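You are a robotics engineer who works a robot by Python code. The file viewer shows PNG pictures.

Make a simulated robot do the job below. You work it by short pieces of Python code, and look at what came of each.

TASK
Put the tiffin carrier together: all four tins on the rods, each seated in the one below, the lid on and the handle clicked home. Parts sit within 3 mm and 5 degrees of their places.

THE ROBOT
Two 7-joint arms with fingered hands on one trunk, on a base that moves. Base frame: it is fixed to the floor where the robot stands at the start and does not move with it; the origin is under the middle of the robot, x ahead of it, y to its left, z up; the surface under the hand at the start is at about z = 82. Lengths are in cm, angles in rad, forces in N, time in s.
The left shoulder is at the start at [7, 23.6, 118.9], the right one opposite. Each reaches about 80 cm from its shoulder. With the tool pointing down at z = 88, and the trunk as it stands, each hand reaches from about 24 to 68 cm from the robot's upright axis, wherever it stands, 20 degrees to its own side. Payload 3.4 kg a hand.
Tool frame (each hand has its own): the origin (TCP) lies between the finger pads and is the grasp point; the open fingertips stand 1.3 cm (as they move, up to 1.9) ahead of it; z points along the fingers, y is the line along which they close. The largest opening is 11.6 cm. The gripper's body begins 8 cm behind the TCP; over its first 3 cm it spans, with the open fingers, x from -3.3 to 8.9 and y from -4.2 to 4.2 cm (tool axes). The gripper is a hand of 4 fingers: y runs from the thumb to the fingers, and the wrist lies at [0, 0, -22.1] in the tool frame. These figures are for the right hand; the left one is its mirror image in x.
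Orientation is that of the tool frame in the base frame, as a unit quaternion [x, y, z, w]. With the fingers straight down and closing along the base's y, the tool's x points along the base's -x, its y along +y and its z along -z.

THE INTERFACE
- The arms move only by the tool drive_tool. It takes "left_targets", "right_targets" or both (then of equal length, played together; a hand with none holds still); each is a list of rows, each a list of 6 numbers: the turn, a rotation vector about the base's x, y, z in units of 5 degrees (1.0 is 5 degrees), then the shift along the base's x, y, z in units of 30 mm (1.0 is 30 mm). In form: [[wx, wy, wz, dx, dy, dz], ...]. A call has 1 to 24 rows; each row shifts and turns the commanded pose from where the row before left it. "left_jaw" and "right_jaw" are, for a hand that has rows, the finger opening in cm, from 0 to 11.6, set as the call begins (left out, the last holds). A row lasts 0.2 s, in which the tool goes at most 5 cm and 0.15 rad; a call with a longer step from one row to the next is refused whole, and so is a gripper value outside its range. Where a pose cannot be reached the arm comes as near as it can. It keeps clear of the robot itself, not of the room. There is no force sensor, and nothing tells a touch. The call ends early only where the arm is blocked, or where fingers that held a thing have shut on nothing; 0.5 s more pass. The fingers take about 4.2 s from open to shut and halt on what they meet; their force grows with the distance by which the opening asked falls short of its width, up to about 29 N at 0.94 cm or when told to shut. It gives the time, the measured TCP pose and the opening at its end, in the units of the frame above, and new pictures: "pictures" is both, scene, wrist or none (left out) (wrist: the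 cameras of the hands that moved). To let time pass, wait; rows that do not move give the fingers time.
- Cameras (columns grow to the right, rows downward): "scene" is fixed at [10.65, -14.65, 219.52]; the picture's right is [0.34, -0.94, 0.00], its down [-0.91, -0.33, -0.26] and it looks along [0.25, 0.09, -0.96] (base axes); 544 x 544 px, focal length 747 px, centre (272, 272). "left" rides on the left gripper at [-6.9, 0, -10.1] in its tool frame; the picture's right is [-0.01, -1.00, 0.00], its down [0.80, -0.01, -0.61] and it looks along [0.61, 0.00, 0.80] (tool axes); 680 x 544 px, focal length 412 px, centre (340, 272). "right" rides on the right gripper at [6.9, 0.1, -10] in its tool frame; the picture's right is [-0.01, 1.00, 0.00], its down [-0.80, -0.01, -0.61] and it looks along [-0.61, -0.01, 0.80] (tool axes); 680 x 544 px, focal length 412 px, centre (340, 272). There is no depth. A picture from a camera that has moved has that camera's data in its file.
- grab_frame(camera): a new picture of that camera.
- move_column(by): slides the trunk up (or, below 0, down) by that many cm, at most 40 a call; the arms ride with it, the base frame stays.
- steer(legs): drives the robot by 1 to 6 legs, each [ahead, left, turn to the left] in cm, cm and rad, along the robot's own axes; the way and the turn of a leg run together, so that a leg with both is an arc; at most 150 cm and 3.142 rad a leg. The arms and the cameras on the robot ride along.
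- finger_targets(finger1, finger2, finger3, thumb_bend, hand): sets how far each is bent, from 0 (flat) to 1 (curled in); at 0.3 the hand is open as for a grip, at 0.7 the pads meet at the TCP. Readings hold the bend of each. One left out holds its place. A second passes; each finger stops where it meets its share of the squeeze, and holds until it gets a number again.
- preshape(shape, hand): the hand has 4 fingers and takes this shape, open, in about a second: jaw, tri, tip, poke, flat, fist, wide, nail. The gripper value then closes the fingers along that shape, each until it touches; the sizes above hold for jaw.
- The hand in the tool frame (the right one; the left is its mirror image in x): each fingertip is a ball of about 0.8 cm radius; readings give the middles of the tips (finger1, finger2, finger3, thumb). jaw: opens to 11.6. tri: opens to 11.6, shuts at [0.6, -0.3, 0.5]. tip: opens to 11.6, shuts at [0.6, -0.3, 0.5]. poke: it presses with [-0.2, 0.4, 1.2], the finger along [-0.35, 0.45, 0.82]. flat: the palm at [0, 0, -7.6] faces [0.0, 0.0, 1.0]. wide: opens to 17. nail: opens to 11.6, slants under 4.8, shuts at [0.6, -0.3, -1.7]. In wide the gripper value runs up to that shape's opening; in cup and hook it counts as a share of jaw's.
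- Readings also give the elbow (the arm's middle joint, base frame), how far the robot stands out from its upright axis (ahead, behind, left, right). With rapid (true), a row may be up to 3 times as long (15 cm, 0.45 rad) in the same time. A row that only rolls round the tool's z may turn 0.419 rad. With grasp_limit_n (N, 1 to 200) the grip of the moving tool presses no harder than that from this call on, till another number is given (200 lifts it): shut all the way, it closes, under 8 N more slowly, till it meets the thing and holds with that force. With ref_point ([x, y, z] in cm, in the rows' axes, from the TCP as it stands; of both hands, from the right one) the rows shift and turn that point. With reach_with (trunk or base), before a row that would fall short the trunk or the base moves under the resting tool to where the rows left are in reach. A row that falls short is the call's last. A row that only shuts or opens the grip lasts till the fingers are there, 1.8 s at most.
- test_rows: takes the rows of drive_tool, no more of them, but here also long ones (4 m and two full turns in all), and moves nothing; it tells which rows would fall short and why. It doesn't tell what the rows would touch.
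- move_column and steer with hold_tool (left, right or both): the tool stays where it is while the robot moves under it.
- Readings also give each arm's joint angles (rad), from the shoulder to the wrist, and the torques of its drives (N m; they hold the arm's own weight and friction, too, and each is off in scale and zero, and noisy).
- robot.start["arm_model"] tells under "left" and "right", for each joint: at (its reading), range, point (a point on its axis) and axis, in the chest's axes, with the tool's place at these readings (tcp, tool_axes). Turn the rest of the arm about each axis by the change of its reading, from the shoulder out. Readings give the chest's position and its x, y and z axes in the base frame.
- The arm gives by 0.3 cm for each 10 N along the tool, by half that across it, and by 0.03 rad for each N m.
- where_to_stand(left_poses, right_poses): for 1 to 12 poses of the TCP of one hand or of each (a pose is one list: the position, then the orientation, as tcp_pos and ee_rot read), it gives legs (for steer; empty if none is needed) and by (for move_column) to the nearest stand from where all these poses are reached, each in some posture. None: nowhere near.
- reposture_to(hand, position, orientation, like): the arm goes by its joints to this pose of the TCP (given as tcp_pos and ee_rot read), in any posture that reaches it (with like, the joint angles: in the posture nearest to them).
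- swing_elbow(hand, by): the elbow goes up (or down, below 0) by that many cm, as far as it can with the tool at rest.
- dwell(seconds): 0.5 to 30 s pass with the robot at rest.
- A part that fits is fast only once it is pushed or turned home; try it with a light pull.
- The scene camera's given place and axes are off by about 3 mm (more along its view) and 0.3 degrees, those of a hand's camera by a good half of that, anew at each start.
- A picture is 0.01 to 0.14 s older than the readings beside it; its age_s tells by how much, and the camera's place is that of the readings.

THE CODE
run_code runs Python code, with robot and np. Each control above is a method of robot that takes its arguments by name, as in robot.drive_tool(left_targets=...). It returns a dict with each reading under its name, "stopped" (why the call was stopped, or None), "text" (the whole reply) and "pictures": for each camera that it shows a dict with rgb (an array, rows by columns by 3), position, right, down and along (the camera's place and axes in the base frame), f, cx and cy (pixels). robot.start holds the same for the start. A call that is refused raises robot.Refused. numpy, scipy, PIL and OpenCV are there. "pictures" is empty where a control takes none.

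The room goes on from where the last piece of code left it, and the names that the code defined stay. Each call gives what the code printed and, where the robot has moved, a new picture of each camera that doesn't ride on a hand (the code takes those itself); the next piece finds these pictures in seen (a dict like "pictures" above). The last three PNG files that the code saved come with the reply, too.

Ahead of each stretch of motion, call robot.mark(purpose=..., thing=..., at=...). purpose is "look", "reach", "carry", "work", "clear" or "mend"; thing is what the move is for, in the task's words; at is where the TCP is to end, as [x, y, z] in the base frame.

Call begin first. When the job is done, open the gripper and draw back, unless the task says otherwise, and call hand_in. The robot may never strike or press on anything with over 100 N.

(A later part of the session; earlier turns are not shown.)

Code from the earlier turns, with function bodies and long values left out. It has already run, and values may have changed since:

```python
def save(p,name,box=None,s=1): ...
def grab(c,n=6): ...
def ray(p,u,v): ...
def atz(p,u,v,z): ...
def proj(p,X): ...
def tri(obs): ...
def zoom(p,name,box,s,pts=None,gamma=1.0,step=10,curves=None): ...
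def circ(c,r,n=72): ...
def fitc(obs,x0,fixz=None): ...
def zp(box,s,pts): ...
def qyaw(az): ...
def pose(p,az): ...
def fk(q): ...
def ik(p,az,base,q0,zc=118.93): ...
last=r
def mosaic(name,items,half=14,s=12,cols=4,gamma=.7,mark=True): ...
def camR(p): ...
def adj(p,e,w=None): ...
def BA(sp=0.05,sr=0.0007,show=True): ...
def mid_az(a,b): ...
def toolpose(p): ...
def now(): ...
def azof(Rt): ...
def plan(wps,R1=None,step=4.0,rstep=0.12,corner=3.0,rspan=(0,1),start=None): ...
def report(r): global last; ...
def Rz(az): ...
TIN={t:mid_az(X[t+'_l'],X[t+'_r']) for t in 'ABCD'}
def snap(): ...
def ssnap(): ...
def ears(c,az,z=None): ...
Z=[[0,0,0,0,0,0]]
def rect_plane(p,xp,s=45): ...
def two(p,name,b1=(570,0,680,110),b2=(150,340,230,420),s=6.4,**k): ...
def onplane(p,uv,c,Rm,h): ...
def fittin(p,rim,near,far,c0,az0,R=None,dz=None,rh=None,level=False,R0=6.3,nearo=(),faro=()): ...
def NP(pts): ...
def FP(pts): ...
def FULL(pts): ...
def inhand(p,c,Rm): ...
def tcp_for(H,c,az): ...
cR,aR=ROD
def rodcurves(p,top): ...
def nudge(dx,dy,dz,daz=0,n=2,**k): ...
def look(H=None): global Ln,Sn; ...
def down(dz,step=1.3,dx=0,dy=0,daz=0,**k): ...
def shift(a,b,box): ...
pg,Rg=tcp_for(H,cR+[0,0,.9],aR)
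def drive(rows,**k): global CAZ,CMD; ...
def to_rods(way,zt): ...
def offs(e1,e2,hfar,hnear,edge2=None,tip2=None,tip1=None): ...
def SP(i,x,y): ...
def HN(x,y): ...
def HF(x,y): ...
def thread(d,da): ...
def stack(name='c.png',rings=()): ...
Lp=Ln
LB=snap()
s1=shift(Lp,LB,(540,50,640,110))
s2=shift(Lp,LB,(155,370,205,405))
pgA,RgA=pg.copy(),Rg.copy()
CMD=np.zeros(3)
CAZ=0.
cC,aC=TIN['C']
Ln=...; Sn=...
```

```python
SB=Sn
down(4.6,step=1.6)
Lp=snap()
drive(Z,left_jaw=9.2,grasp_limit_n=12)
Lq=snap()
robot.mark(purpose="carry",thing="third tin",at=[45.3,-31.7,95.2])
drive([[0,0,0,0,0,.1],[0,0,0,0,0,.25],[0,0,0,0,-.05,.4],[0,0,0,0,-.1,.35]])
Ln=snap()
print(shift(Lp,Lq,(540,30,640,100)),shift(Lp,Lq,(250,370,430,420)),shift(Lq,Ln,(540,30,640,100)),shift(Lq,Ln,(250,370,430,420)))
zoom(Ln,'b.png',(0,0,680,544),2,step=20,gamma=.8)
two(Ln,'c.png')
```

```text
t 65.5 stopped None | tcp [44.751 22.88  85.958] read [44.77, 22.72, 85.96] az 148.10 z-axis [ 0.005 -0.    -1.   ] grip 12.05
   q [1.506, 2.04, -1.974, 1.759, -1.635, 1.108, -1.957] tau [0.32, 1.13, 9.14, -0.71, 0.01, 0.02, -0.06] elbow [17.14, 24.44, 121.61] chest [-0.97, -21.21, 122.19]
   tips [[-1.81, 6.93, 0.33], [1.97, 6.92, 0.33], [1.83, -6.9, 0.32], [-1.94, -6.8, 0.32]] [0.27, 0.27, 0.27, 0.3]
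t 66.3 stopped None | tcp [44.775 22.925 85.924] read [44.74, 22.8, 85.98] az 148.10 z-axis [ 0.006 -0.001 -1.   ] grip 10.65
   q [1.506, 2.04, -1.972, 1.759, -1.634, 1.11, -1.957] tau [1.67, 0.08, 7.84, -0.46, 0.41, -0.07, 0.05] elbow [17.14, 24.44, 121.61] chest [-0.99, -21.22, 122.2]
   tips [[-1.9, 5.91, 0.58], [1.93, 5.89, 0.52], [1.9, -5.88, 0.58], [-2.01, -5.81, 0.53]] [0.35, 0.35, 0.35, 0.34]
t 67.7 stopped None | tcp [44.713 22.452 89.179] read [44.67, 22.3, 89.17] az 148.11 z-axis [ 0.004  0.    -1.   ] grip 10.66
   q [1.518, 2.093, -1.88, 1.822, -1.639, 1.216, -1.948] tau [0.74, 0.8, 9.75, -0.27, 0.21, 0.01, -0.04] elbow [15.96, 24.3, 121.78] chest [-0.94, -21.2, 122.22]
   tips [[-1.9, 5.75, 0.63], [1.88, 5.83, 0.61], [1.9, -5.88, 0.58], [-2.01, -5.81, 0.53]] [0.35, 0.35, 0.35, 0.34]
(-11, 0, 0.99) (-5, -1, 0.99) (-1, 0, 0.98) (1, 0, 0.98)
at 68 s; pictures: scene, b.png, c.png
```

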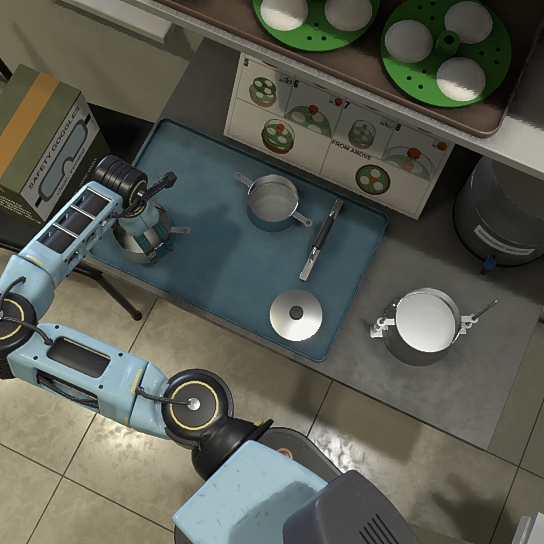

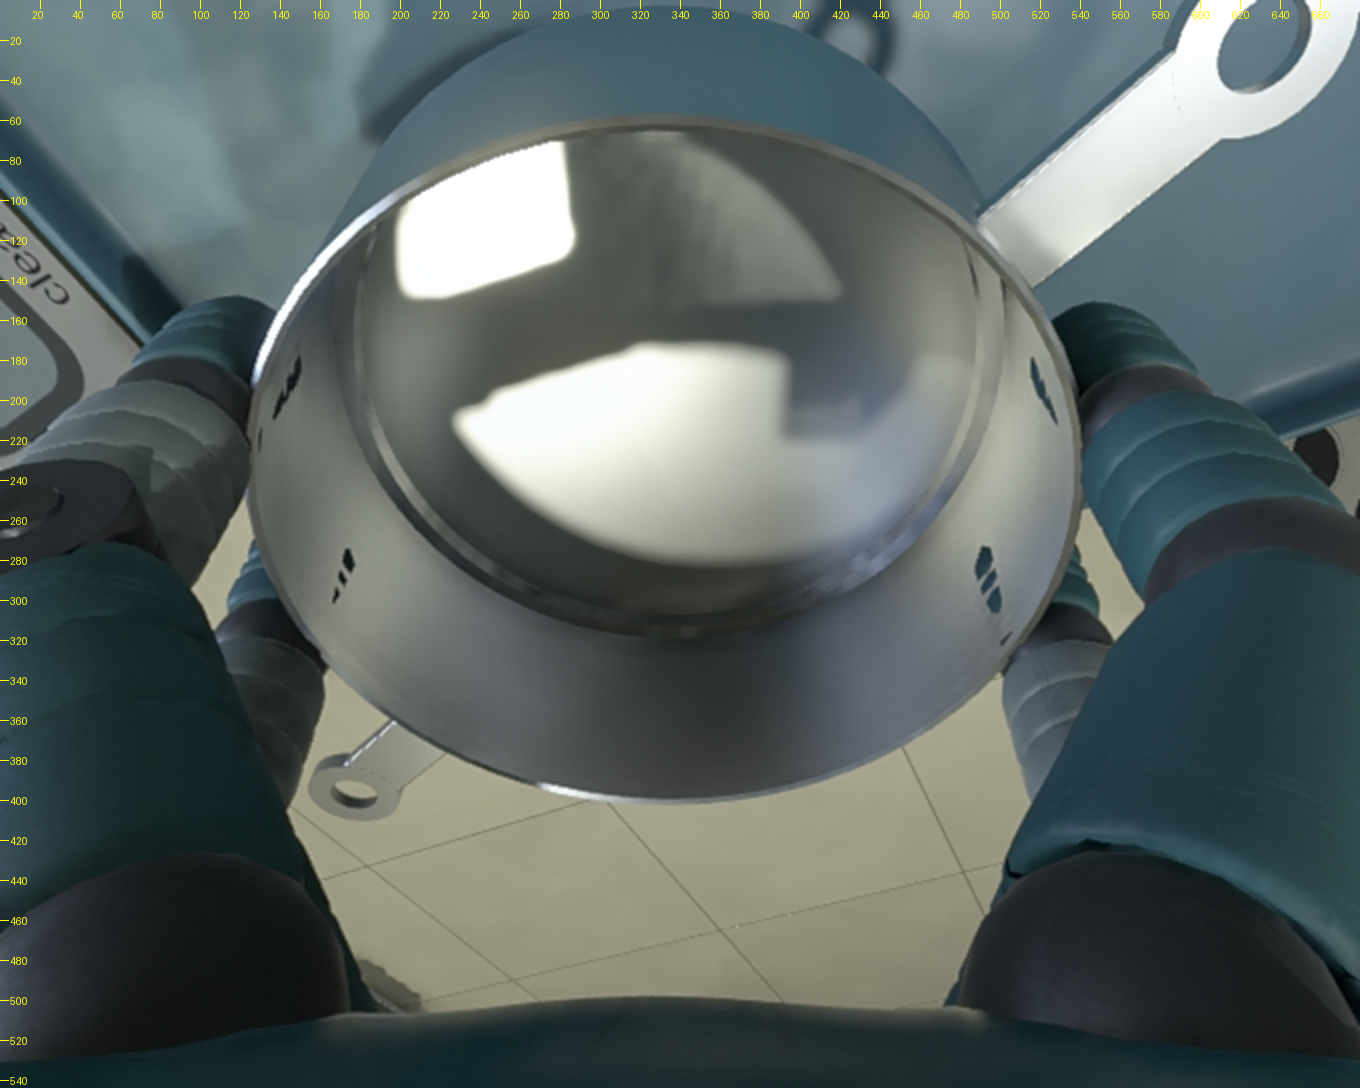

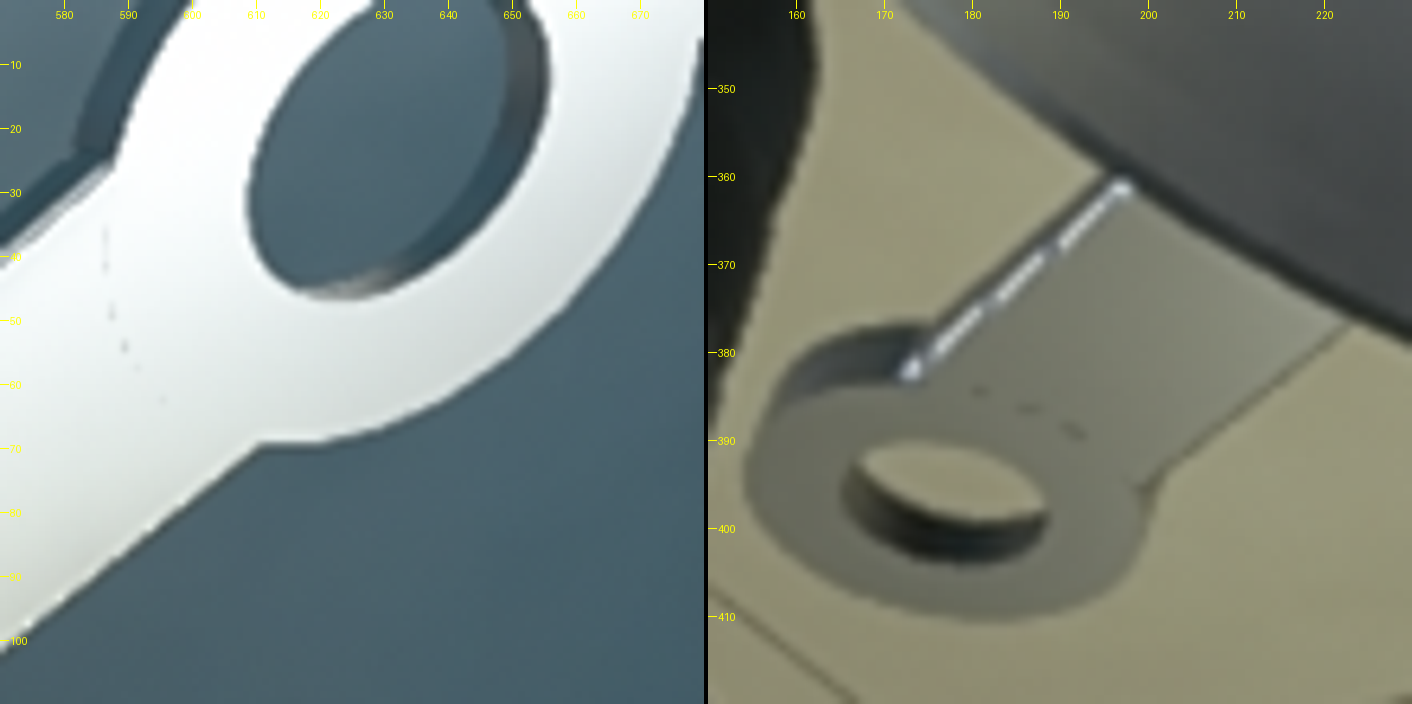

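```python
rimC=FULL([(245,470),(275,312),(380,197),(500,137),(660,114),(850,145),(980,219),(1033,287),(1082,440),(1050,602),(1010,661),(902,745),(680,804),(540,789),(446,755),(393,718),(326,666),(275,600)])
nC=NP([(246,200),(280,92),(372,2),(342,301),(430,274),(510,192),(552,75),(528,0)]);fC=FP([(840,490),(1050,518),(965,567),(920,441),(885,542),(1015,467)])
cT,RT=fittin(Ln,rimC,nC,fC,cC+[0,0,3],aC,dz=.57,rh=.415,R0=5.3)
H=inhand(Ln,cT,RT);print(H[0]);Lh=Ln
pg,Rg=tcp_for(H,cR+[0,0,.9],aR);print(pg,azof(Rg),Rg[:,2])
if np.linalg.norm(pg-pgA)<.6 and Rg[2,2]<-.999:
    to_rods([[45.3,-8,110.4]],pg[2])
    look();print(shift(Lh,Ln,(540,40,640,100)))
```

```text
tin c [44.845 22.472 90.254] tilt [ 0.355 -0.328] az 104.21 R,dz,rh,ro [5.321 0.565 0.416 0.83 ] rms 1.08 sd [0.006 0.009 0.01 ] [0.115 0.163 0.064]
[-0.105  0.089 -1.075]
[ 45.163 -31.716 104.477] 155.85127424030512 [-0.001 -0.006 -1.   ]
goal [ 45.409 -31.591] 155.74752690733607
22 every row is in reach
left fingertips at the last pose, as now bent (base frame): [[49.5, -27.3, 103.9], [46.0, -25.6, 103.9], [41.2, -36.3, 103.8], [44.7, -37.8, 103.8]]
t 73.4 stopped None | tcp [ 45.362 -31.767 104.392] read [45.39, -31.79, 104.41] az 155.58 z-axis [ 0.008  0.004 -1.   ] grip 10.59
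   q [1.641, 0.602, -1.522, 1.749, -1.506, 1.651, -0.403] tau [16.44, 0.22, 10.09, -0.42, -0.08, -0.12, -0.09] elbow [42.75, -1.23, 123.97] chest [-0.73, -21.42, 122.3]
   tips [[-1.9, 5.75, 0.63], [1.88, 5.83, 0.61], [1.9, -5.88, 0.58], [-2.01, -5.81, 0.53]] [0.35, 0.35, 0.35, 0.34]
scene box (381, 290, 411, 320) at 0 405
scene box (483, 286, 513, 316) at 650 405
(1, 1, 0.94)
at 73 s; pictures: scene, a.png
```

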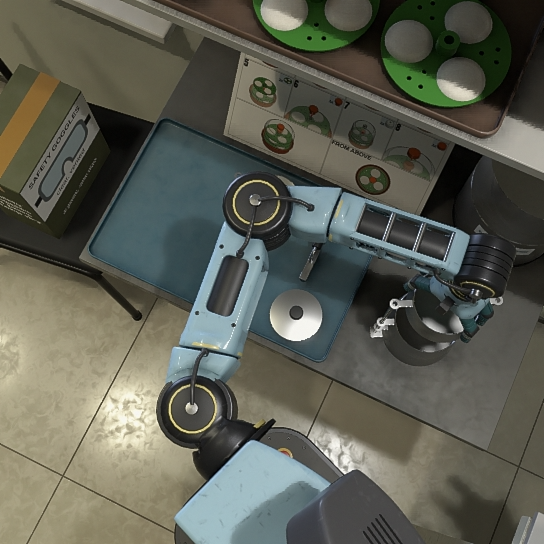

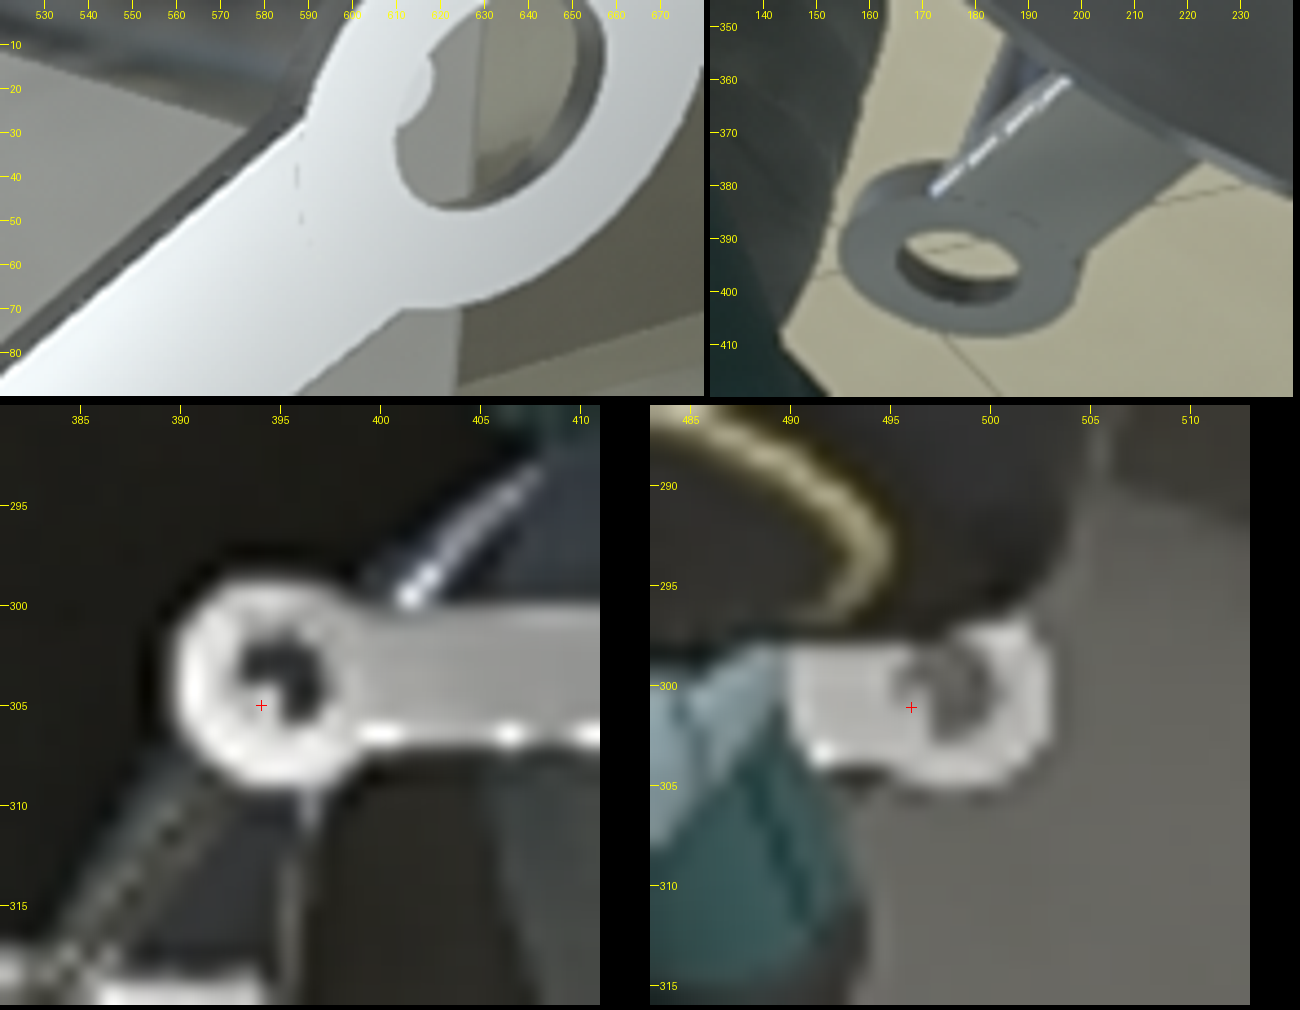

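```python
d,da=offs(SP(1,279,683),SP(2,944,690),HF(958,269),HN(500,100),edge2=HN(246,130),tip2=HN(393,82))
if np.linalg.norm(d[:2])<.15 and abs(da)<.7:
    Lp=Ln;thread(d,da*.6);look();print(shift(Lp,Ln,(540,50,640,110)))
```

```text
cam fix [-0.184  0.019 -0.071  0.005] res [-1.2  0.1 -0.5  1.3  2.5 -1.2  0.3  0.2  0.7  0.5  1.4]
e1 [ 0.078 -0.094  0.791] e2 [-0.01  -0.071  0.7  ] mid [ 0.034 -0.083  0.745] daz -0.2588952489742695
t 74.8 stopped None | tcp [ 45.286 -31.673 102.294] read [45.33, -31.68, 102.42] az 155.58 z-axis [ 0.006  0.004 -1.   ] grip 10.8
   q [1.607, 0.611, -1.543, 1.765, -1.541, 1.618, -0.4] tau [16.43, 0.45, 10.0, -0.64, 0.01, -0.01, -0.03] elbow [42.75, -1.22, 123.36] chest [-0.72, -21.43, 122.31]
   tips [[-1.88, 5.9, 0.63], [1.88, 5.83, 0.61], [1.9, -5.88, 0.58], [-2.01, -5.81, 0.53]] [0.35, 0.35, 0.35, 0.33]
scene box (381, 290, 411, 320) at 0 405
scene box (483, 286, 513, 316) at 650 405
(-1, -1, 0.98)
at 75 s; pictures: scene, a.png
```

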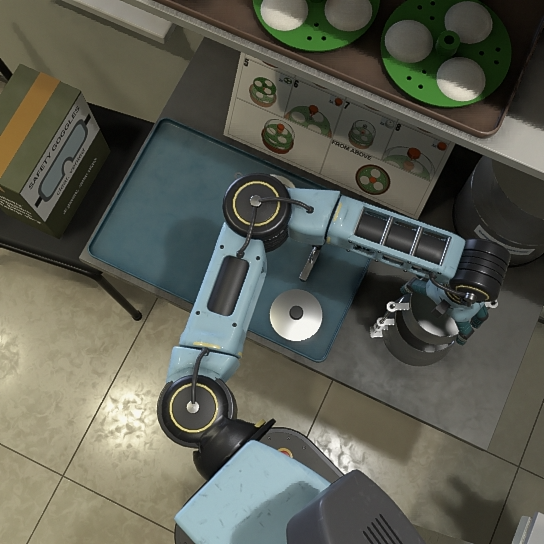

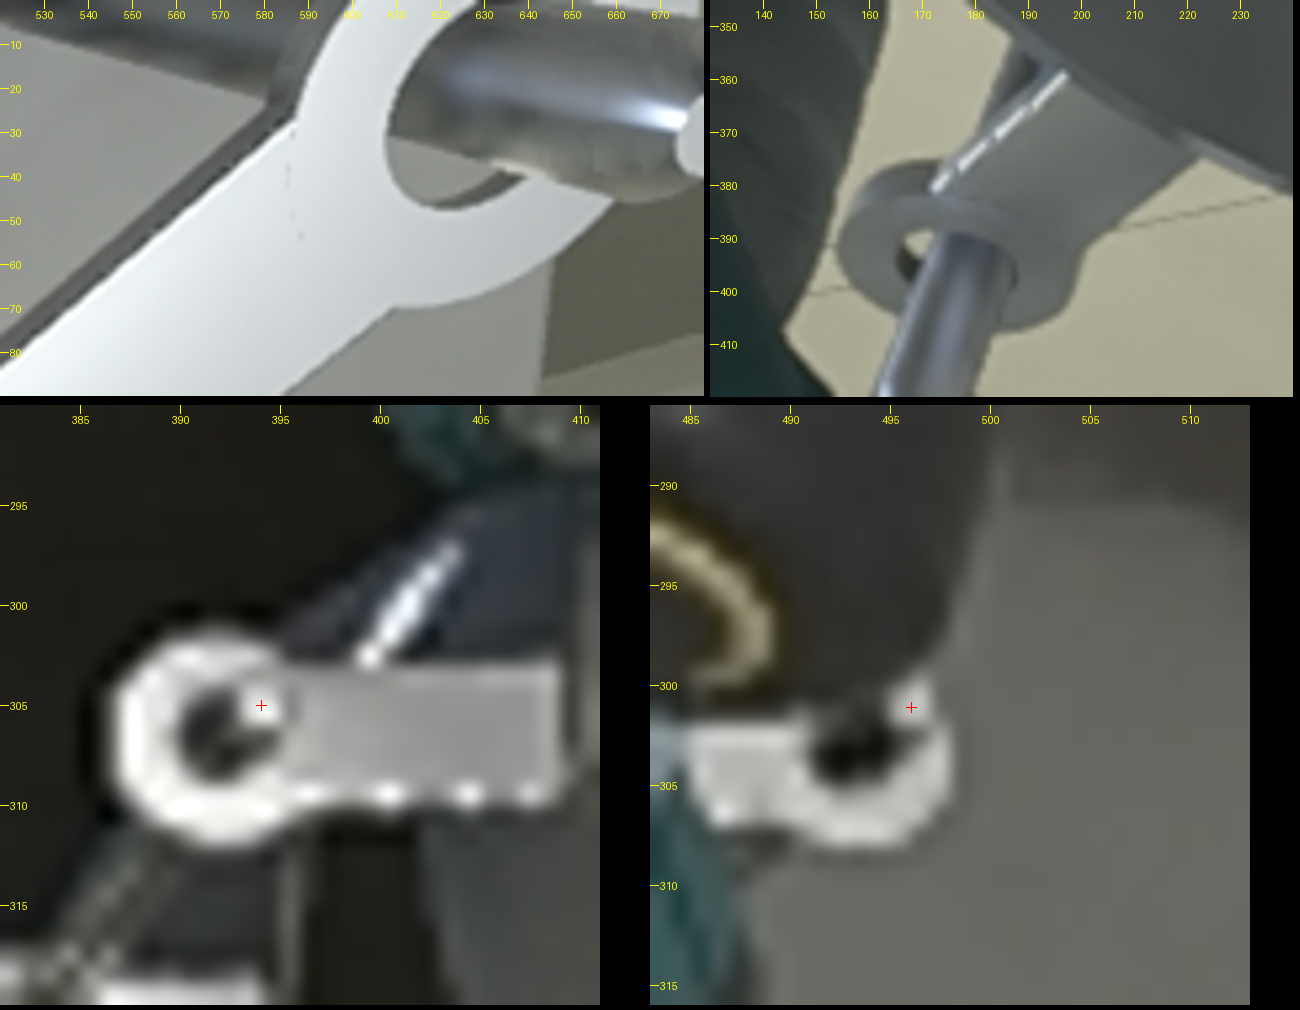

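```python
def seat(total,daz=0,dx=0,dy=0):
    tail=[.5,.3,.2];n=int(np.ceil((total-1.0)/1.25));body=[(total-1.0)/n]*n
    drive([[0,0,daz/5/n,dx/3/n,dy/3/n,-b/3] for b in body]+[[0,0,0,0,0,-b/3] for b in tail])
Lp=Ln
seat(7.3,daz=.3,dy=-.04)
look();print(shift(Lp,Ln,(540,50,640,110)),shift(Lp,Ln,(155,370,205,405)))
stack()
```

```text
t 77.1 stopped None | tcp [ 45.24  -31.638  95.188] read [45.29, -31.65, 95.14] az 155.88 z-axis [ 0.004  0.001 -1.   ] grip 10.78
   q [1.485, 0.606, -1.62, 1.749, -1.662, 1.489, -0.398] tau [15.94, 0.33, 9.5, -0.48, 0.28, -0.13, -0.02] elbow [42.77, -1.51, 120.03] chest [-0.73, -21.41, 122.31]
   tips [[-1.88, 5.9, 0.63], [1.88, 5.83, 0.61], [1.9, -5.88, 0.58], [-2.01, -5.81, 0.53]] [0.35, 0.35, 0.35, 0.33]
scene box (381, 290, 411, 320) at 0 405
scene box (483, 286, 513, 316) at 650 405
(0, -1, 1.0) (-1, 1, 0.79)
at 77 s; pictures: scene, a.png, c.png
```

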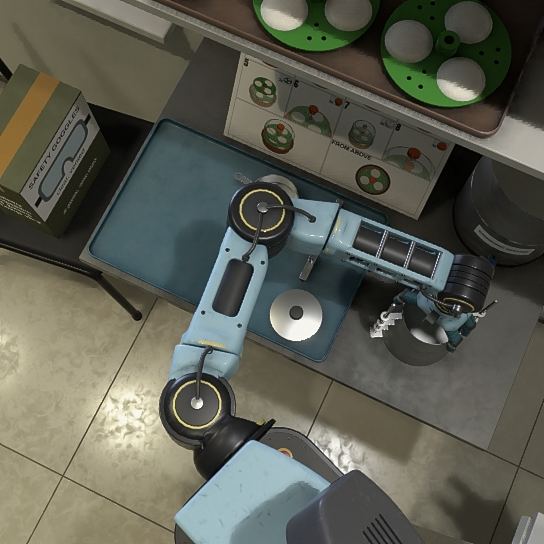

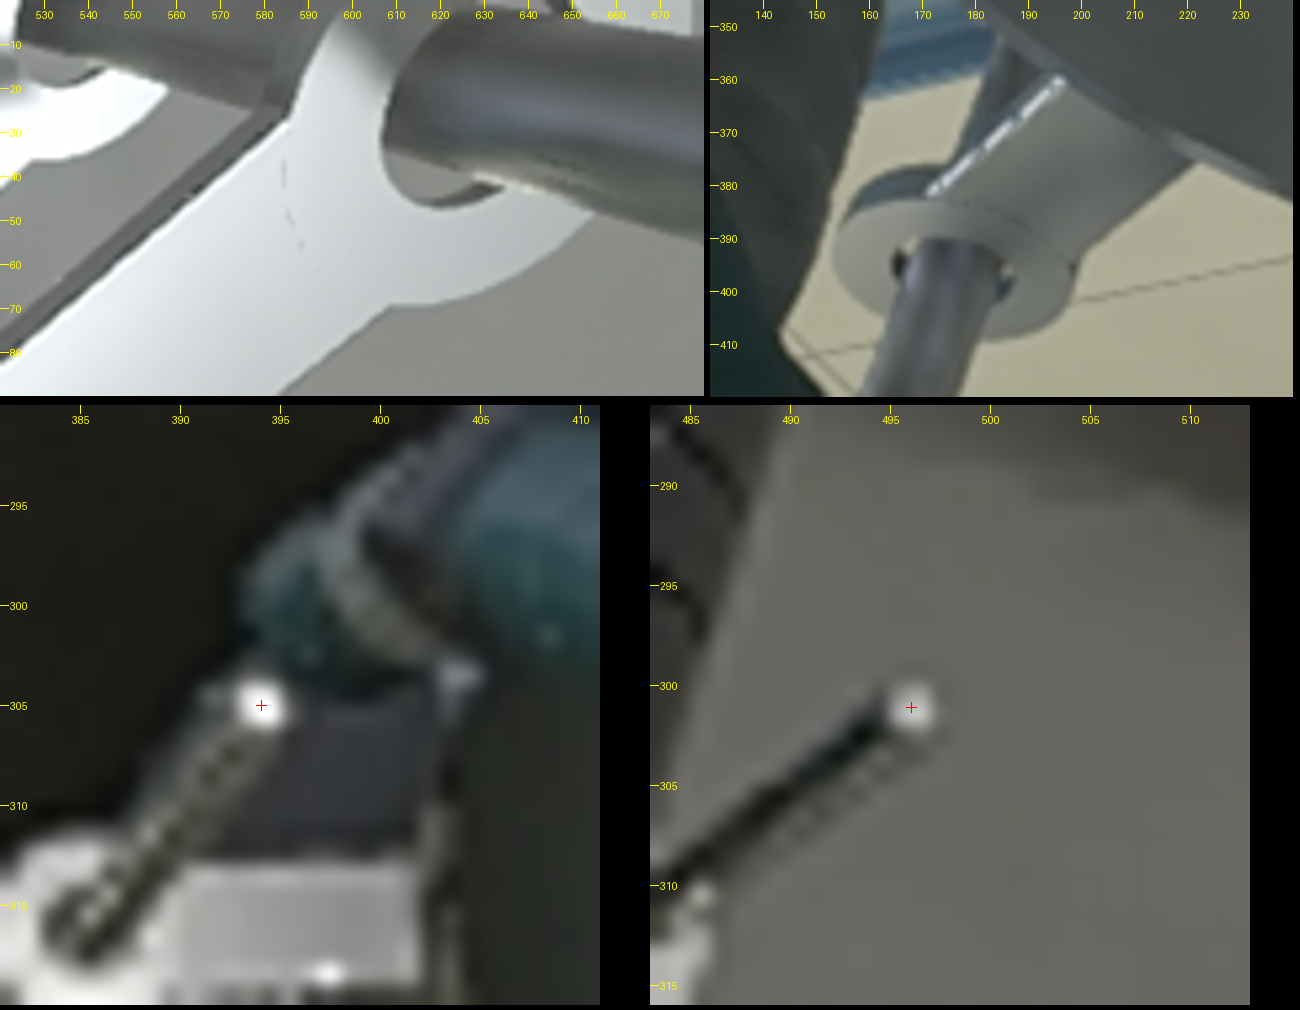

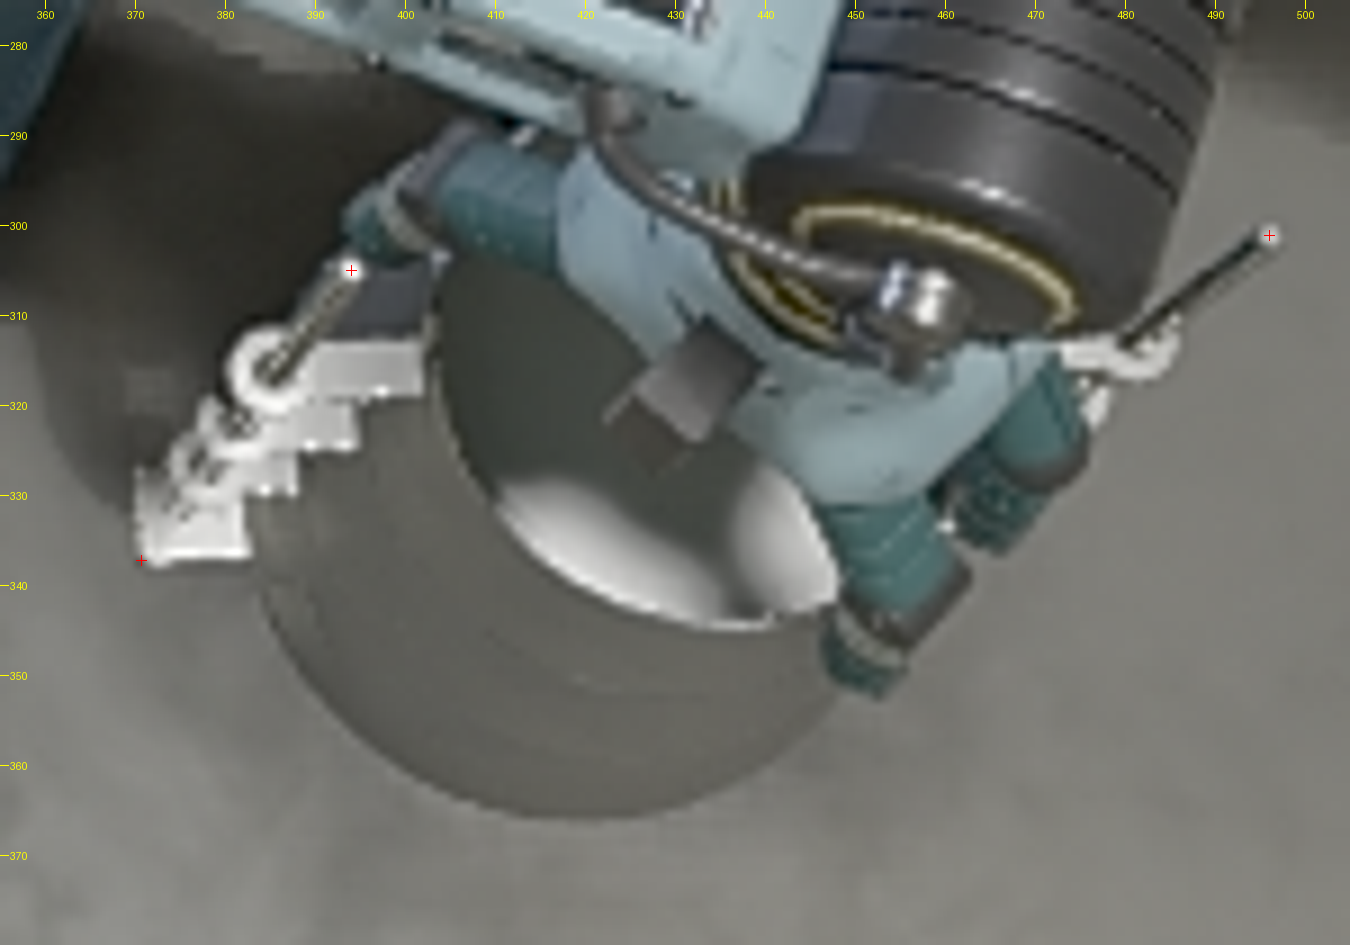

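```python
robot.mark(purpose="clear",thing="third tin",at=[45.3,-31.6,108.5])
Lp=Ln
drive(Z,left_jaw=11.9)
LC=snap();s1=shift(Lp,LC,(540,50,640,110));s2=shift(Lp,LC,(155,370,205,405));print(s1,s2,CMD,CAZ)
pgA,RgA=pg.copy(),Rg.copy();CMD=np.zeros(3);CAZ=0.
cD,aD=TIN['D']
if last['left_grip_width']>11.5:
    robot.mark(purpose="reach",thing="smallest tin",at=[float(cD[0]),float(cD[1]),86.0])
    p0,_=now()
    rows=plan([[p0[0],p0[1],109.5],[52,-14,108.5],[cD[0],cD[1],99],[cD[0],cD[1],90.5]],Rz(aD+44),corner=3,rspan=(.33,.88))
    t=robot.test_rows(left_targets=rows)['text'];print(len(rows),t)
    if 'every row' in t:
        drive(rows,left_jaw=11.3)
        Ln=snap();Sn=ssnap();SC=Sn
        zoom(Ln,'a.png',(0,0,680,544),2,step=20,gamma=.8,pts=proj(Ln,ears(cD,aD)),curves=[proj(Ln,circ([cD[0],cD[1],87.55],4.8))])
        stack(rings=[(96.72,5.3)])
```

```text
t 78.1 stopped None | tcp [ 45.3   -31.63   95.134] read [45.26, -31.7, 94.95] az 155.88 z-axis [ 0.005  0.002 -1.   ] grip 11.54
   q [1.485, 0.606, -1.62, 1.747, -1.663, 1.489, -0.4] tau [16.67, -0.53, 9.77, -0.48, 0.03, -0.02, 0.04] elbow [42.83, -1.16, 120.15] chest [-0.74, -21.42, 122.3]
   tips [[-1.89, 6.52, 0.56], [1.89, 6.51, 0.53], [1.98, -6.52, 0.45], [-1.87, -6.4, 0.48]] [0.31, 0.31, 0.31, 0.3]
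(2, 2, 1.0) (1, 1, 0.94) [-0.013  0.055  4.505] 0.28922355776225395
17 every row is in reach
left fingertips at the last pose, as now bent (base frame): [[65.7, 3.4, 89.9], [63.9, 6.8, 89.9], [52.5, 0.6, 89.9], [54.4, -2.7, 89.9]]
t 82.8 stopped None | tcp [59.095  2.154 90.398] read [59.07, 1.93, 90.4] az 118.38 z-axis [-0.003 -0.005 -1.   ] grip 11.32
   q [1.401, 1.377, -1.667, 1.573, -1.602, 1.307, -2.0] tau [10.69, 0.95, 9.82, -0.31, 0.07, -0.02, 0.03] elbow [33.73, 17.5, 120.64] chest [-0.77, -21.34, 122.25]
   tips [[-1.89, 6.52, 0.56], [1.91, 6.39, 0.5], [1.98, -6.52, 0.45], [-1.78, -6.38, 0.45]] [0.31, 0.31, 0.31, 0.31]
at 83 s; pictures: scene, a.png, c.png
```

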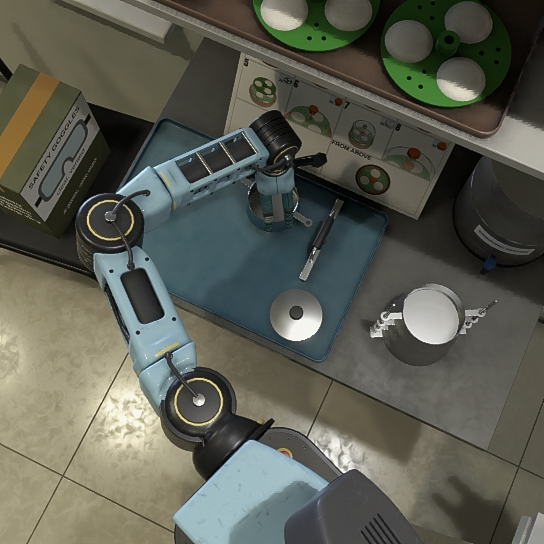

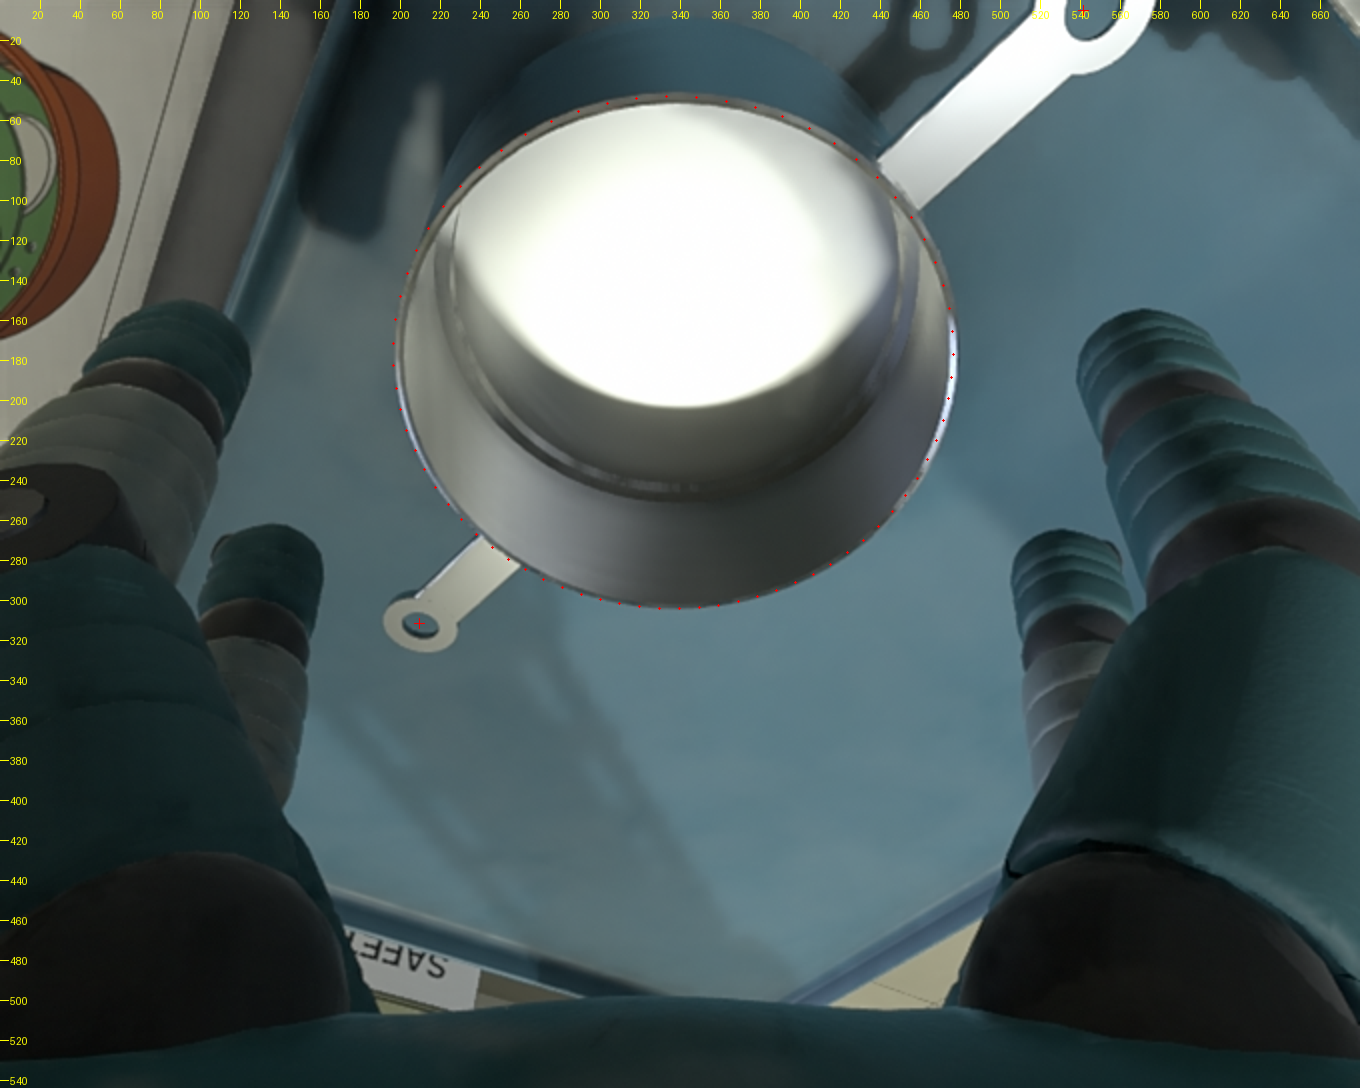

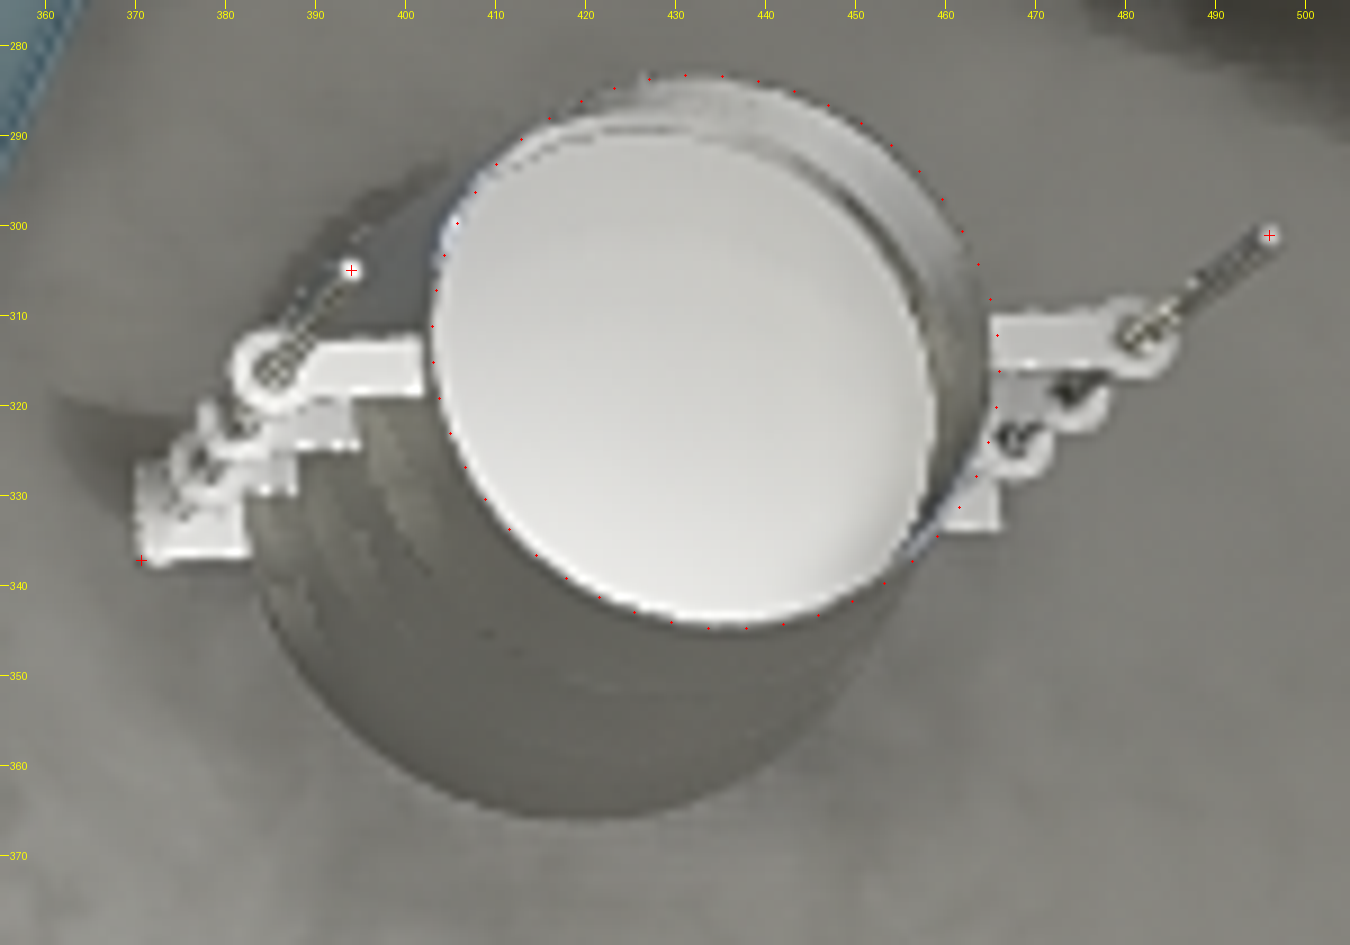

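```python
down(4.5,step=1.6)
Lp=snap();LD0=Lp
drive(Z,left_jaw=8.2,grasp_limit_n=12)
Lq=snap()
robot.mark(purpose="carry",thing="smallest tin",at=[45.3,-31.7,99.7])
drive([[0,0,0,0,0,.1],[0,0,0,0,0,.25],[0,0,0,-.05,0,.4],[0,0,0,-.1,-.05,.35]])
Ln=snap()
print(shift(Lp,Lq,(540,30,640,100)),shift(Lp,Lq,(250,370,430,420)),shift(Lq,Ln,(540,30,640,100)),shift(Lq,Ln,(250,370,430,420)))
zoom(Ln,'b.png',(0,0,680,544),2,step=20,gamma=.8)
two(Ln,'c.png')
```

```text
t 84.2 stopped None | tcp [59.08   1.955 85.813] read [59.25, 2.0, 85.88] az 118.41 z-axis [-0.004 -0.005 -1.   ] grip 11.32
   q [1.312, 1.323, -1.698, 1.506, -1.609, 1.19, -2.011] tau [11.12, 1.86, 8.83, -0.67, 0.02, -0.09, 0.02] elbow [34.7, 16.68, 119.61] chest [-0.77, -21.34, 122.25]
   tips [[-1.89, 6.52, 0.56], [1.91, 6.39, 0.5], [1.98, -6.52, 0.45], [-1.78, -6.38, 0.45]] [0.31, 0.31, 0.31, 0.31]
t 85.1 stopped None | tcp [59.062  2.005 85.84 ] read [59.23, 2.05, 85.91] az 118.39 z-axis [-0.003 -0.005 -1.   ] grip 9.19
   q [1.312, 1.326, -1.698, 1.508, -1.609, 1.19, -2.011] tau [11.34, 2.7, 8.54, -0.83, 0.25, -0.02, -0.03] elbow [34.7, 16.68, 119.61] chest [-0.78, -21.35, 122.25]
   tips [[-1.9, 5.16, 0.53], [1.87, 5.27, 0.49], [1.93, -5.32, 0.54], [-1.86, -5.28, 0.52]] [0.4, 0.39, 0.39, 0.39]
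t 86.4 stopped None | tcp [58.676  2.047 89.154] read [58.67, 1.86, 89.16] az 118.45 z-axis [-0.002 -0.005 -1.   ] grip 9.14
   q [1.361, 1.377, -1.658, 1.585, -1.614, 1.278, -1.988] tau [12.0, 1.27, 10.04, -0.55, 0.23, 0.02, 0.03] elbow [33.76, 17.37, 120.3] chest [-0.76, -21.33, 122.25]
   tips [[-1.9, 5.16, 0.53], [1.87, 5.27, 0.49], [1.9, -5.2, 0.61], [-1.89, -5.12, 0.53]] [0.39, 0.39, 0.39, 0.39]
(-12, 0, 0.99) (-5, 0, 0.99) (-2, 0, 0.98) (0, 0, 0.99)
at 86 s; pictures: scene, b.png, c.png
```

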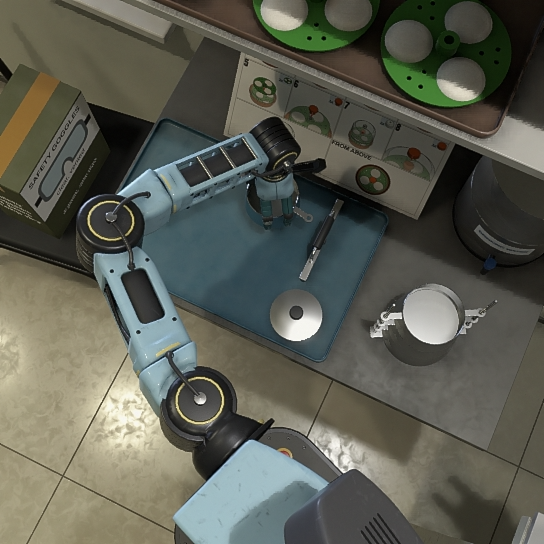

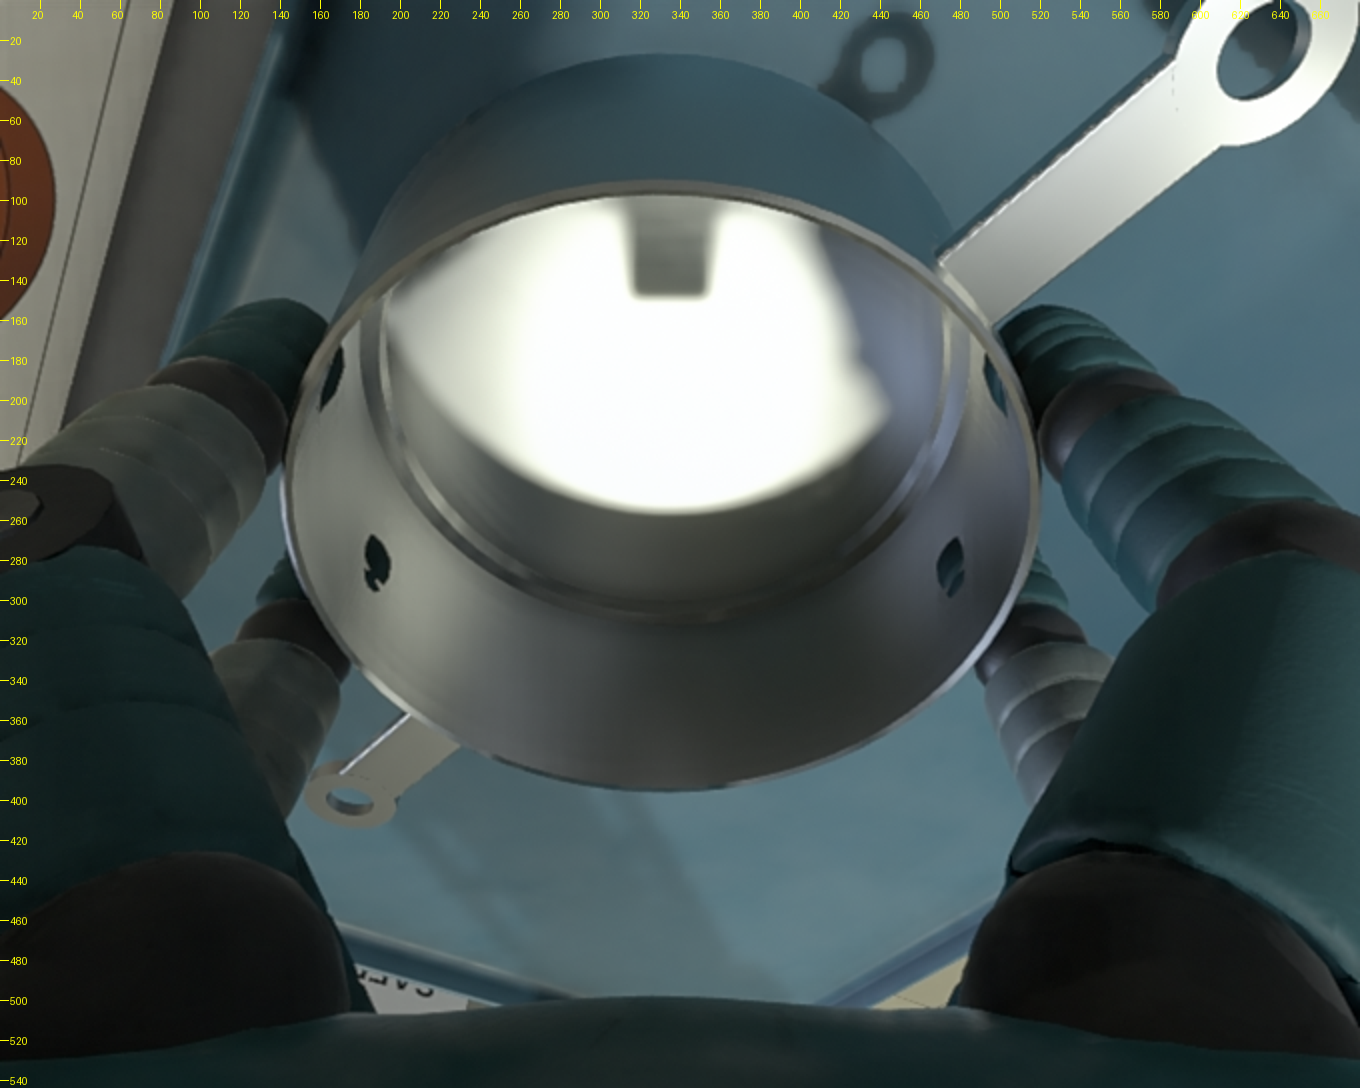

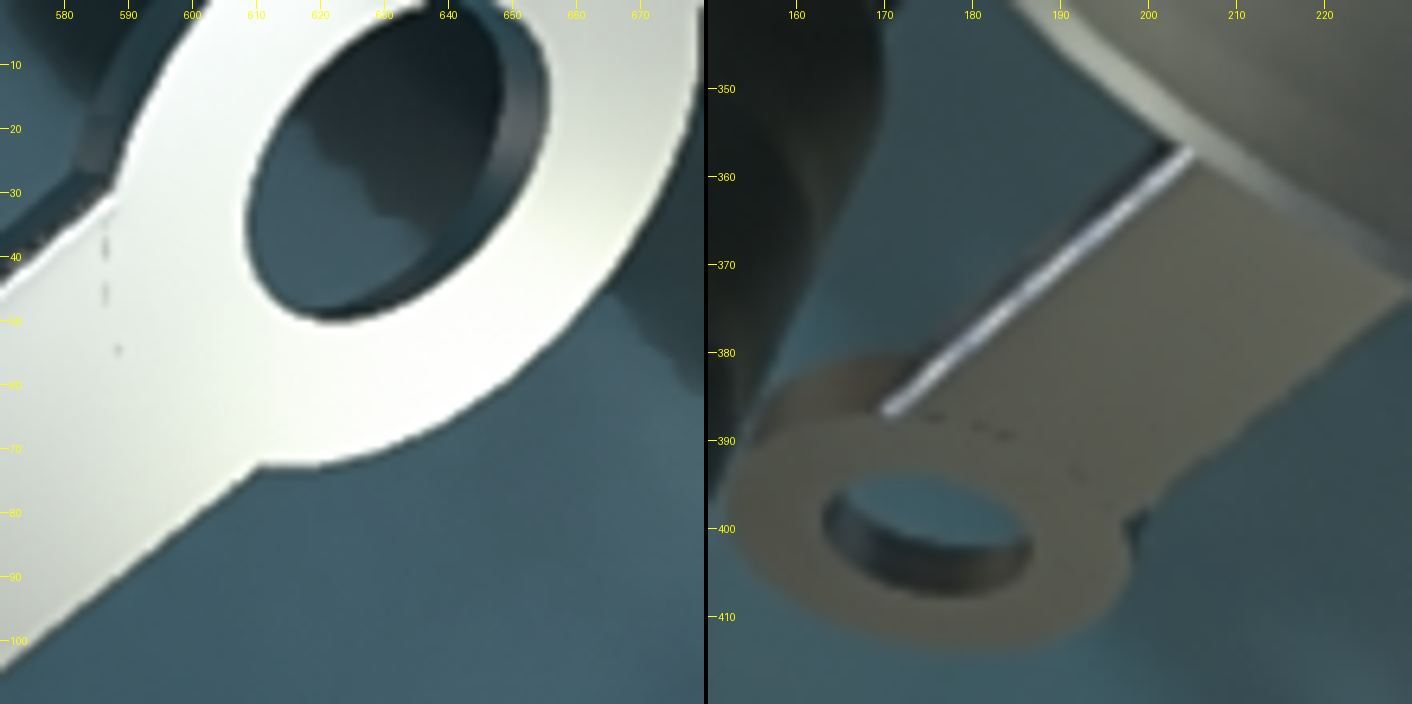

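```python
rimD=FULL([(280,490),(328,324),(360,286),(470,217),(660,179),(830,206),(935,264),(993,323),(1043,490),(1013,610),(975,665),(860,750),(670,793),(460,744),(408,713),(349,660),(300,580)])
nD=NP([(245,220),(278,118),(360,28),(335,323),(430,295),(510,210),(552,100),(525,18)]);fD=FP([(821,520),(1033,550),(948,598),(905,471),(865,572),(998,498)])
cT,RT=fittin(Ln,rimD,nD,fD,cD+[0,0,3],aD,dz=.57,rh=.415,R0=4.8)
H=inhand(Ln,cT,RT);print(H[0]);Lh=Ln
pg,Rg=tcp_for(H,cR+[0,0,.9],aR);print(pg,azof(Rg),Rg[:,2])
if np.linalg.norm(pg-pgA)<.6 and Rg[2,2]<-.999:
    to_rods([[49,-9,110.4]],pg[2])
    look();print(shift(Lh,Ln,(540,40,640,100)))
```

```text
tin c [58.814  2.046 90.324] tilt [ 0.195 -0.052] az 74.43 R,dz,rh,ro [4.824 0.56  0.416 0.83 ] rms 0.77 sd [0.008 0.007 0.01 ] [0.098 0.198 0.062]
[-0.072  0.116 -1.17 ]
[ 45.188 -31.758 104.381] 155.95946682257892 [ 0.003 -0.009 -1.   ]
goal [ 45.343 -31.605] 156.25889884419672
18 every row is in reach
left fingertips at the last pose, as now bent (base frame): [[49.2, -27.8, 103.9], [45.7, -26.2, 103.9], [41.5, -35.8, 103.8], [45.0, -37.2, 103.9]]
t 91.5 stopped None | tcp [ 45.39  -31.644 104.357] read [45.41, -31.85, 104.41] az 156.06 z-axis [-0.003 -0.005 -1.   ] grip 9.11
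   q [1.63, 0.607, -1.508, 1.745, -1.503, 1.655, -0.401] tau [17.5, 0.4, 10.08, -0.69, 0.07, -0.07, -0.07] elbow [42.75, -1.36, 124.13] chest [-0.8, -21.48, 122.29]
   tips [[-1.9, 5.16, 0.53], [1.87, 5.27, 0.49], [1.84, -5.25, 0.53], [-1.89, -5.12, 0.53]] [0.39, 0.39, 0.39, 0.39]
scene box (381, 290, 411, 320) at 0 405
scene box (483, 286, 513, 316) at 650 405
(0, 0, 0.87)
at 92 s; pictures: scene, a.png
```

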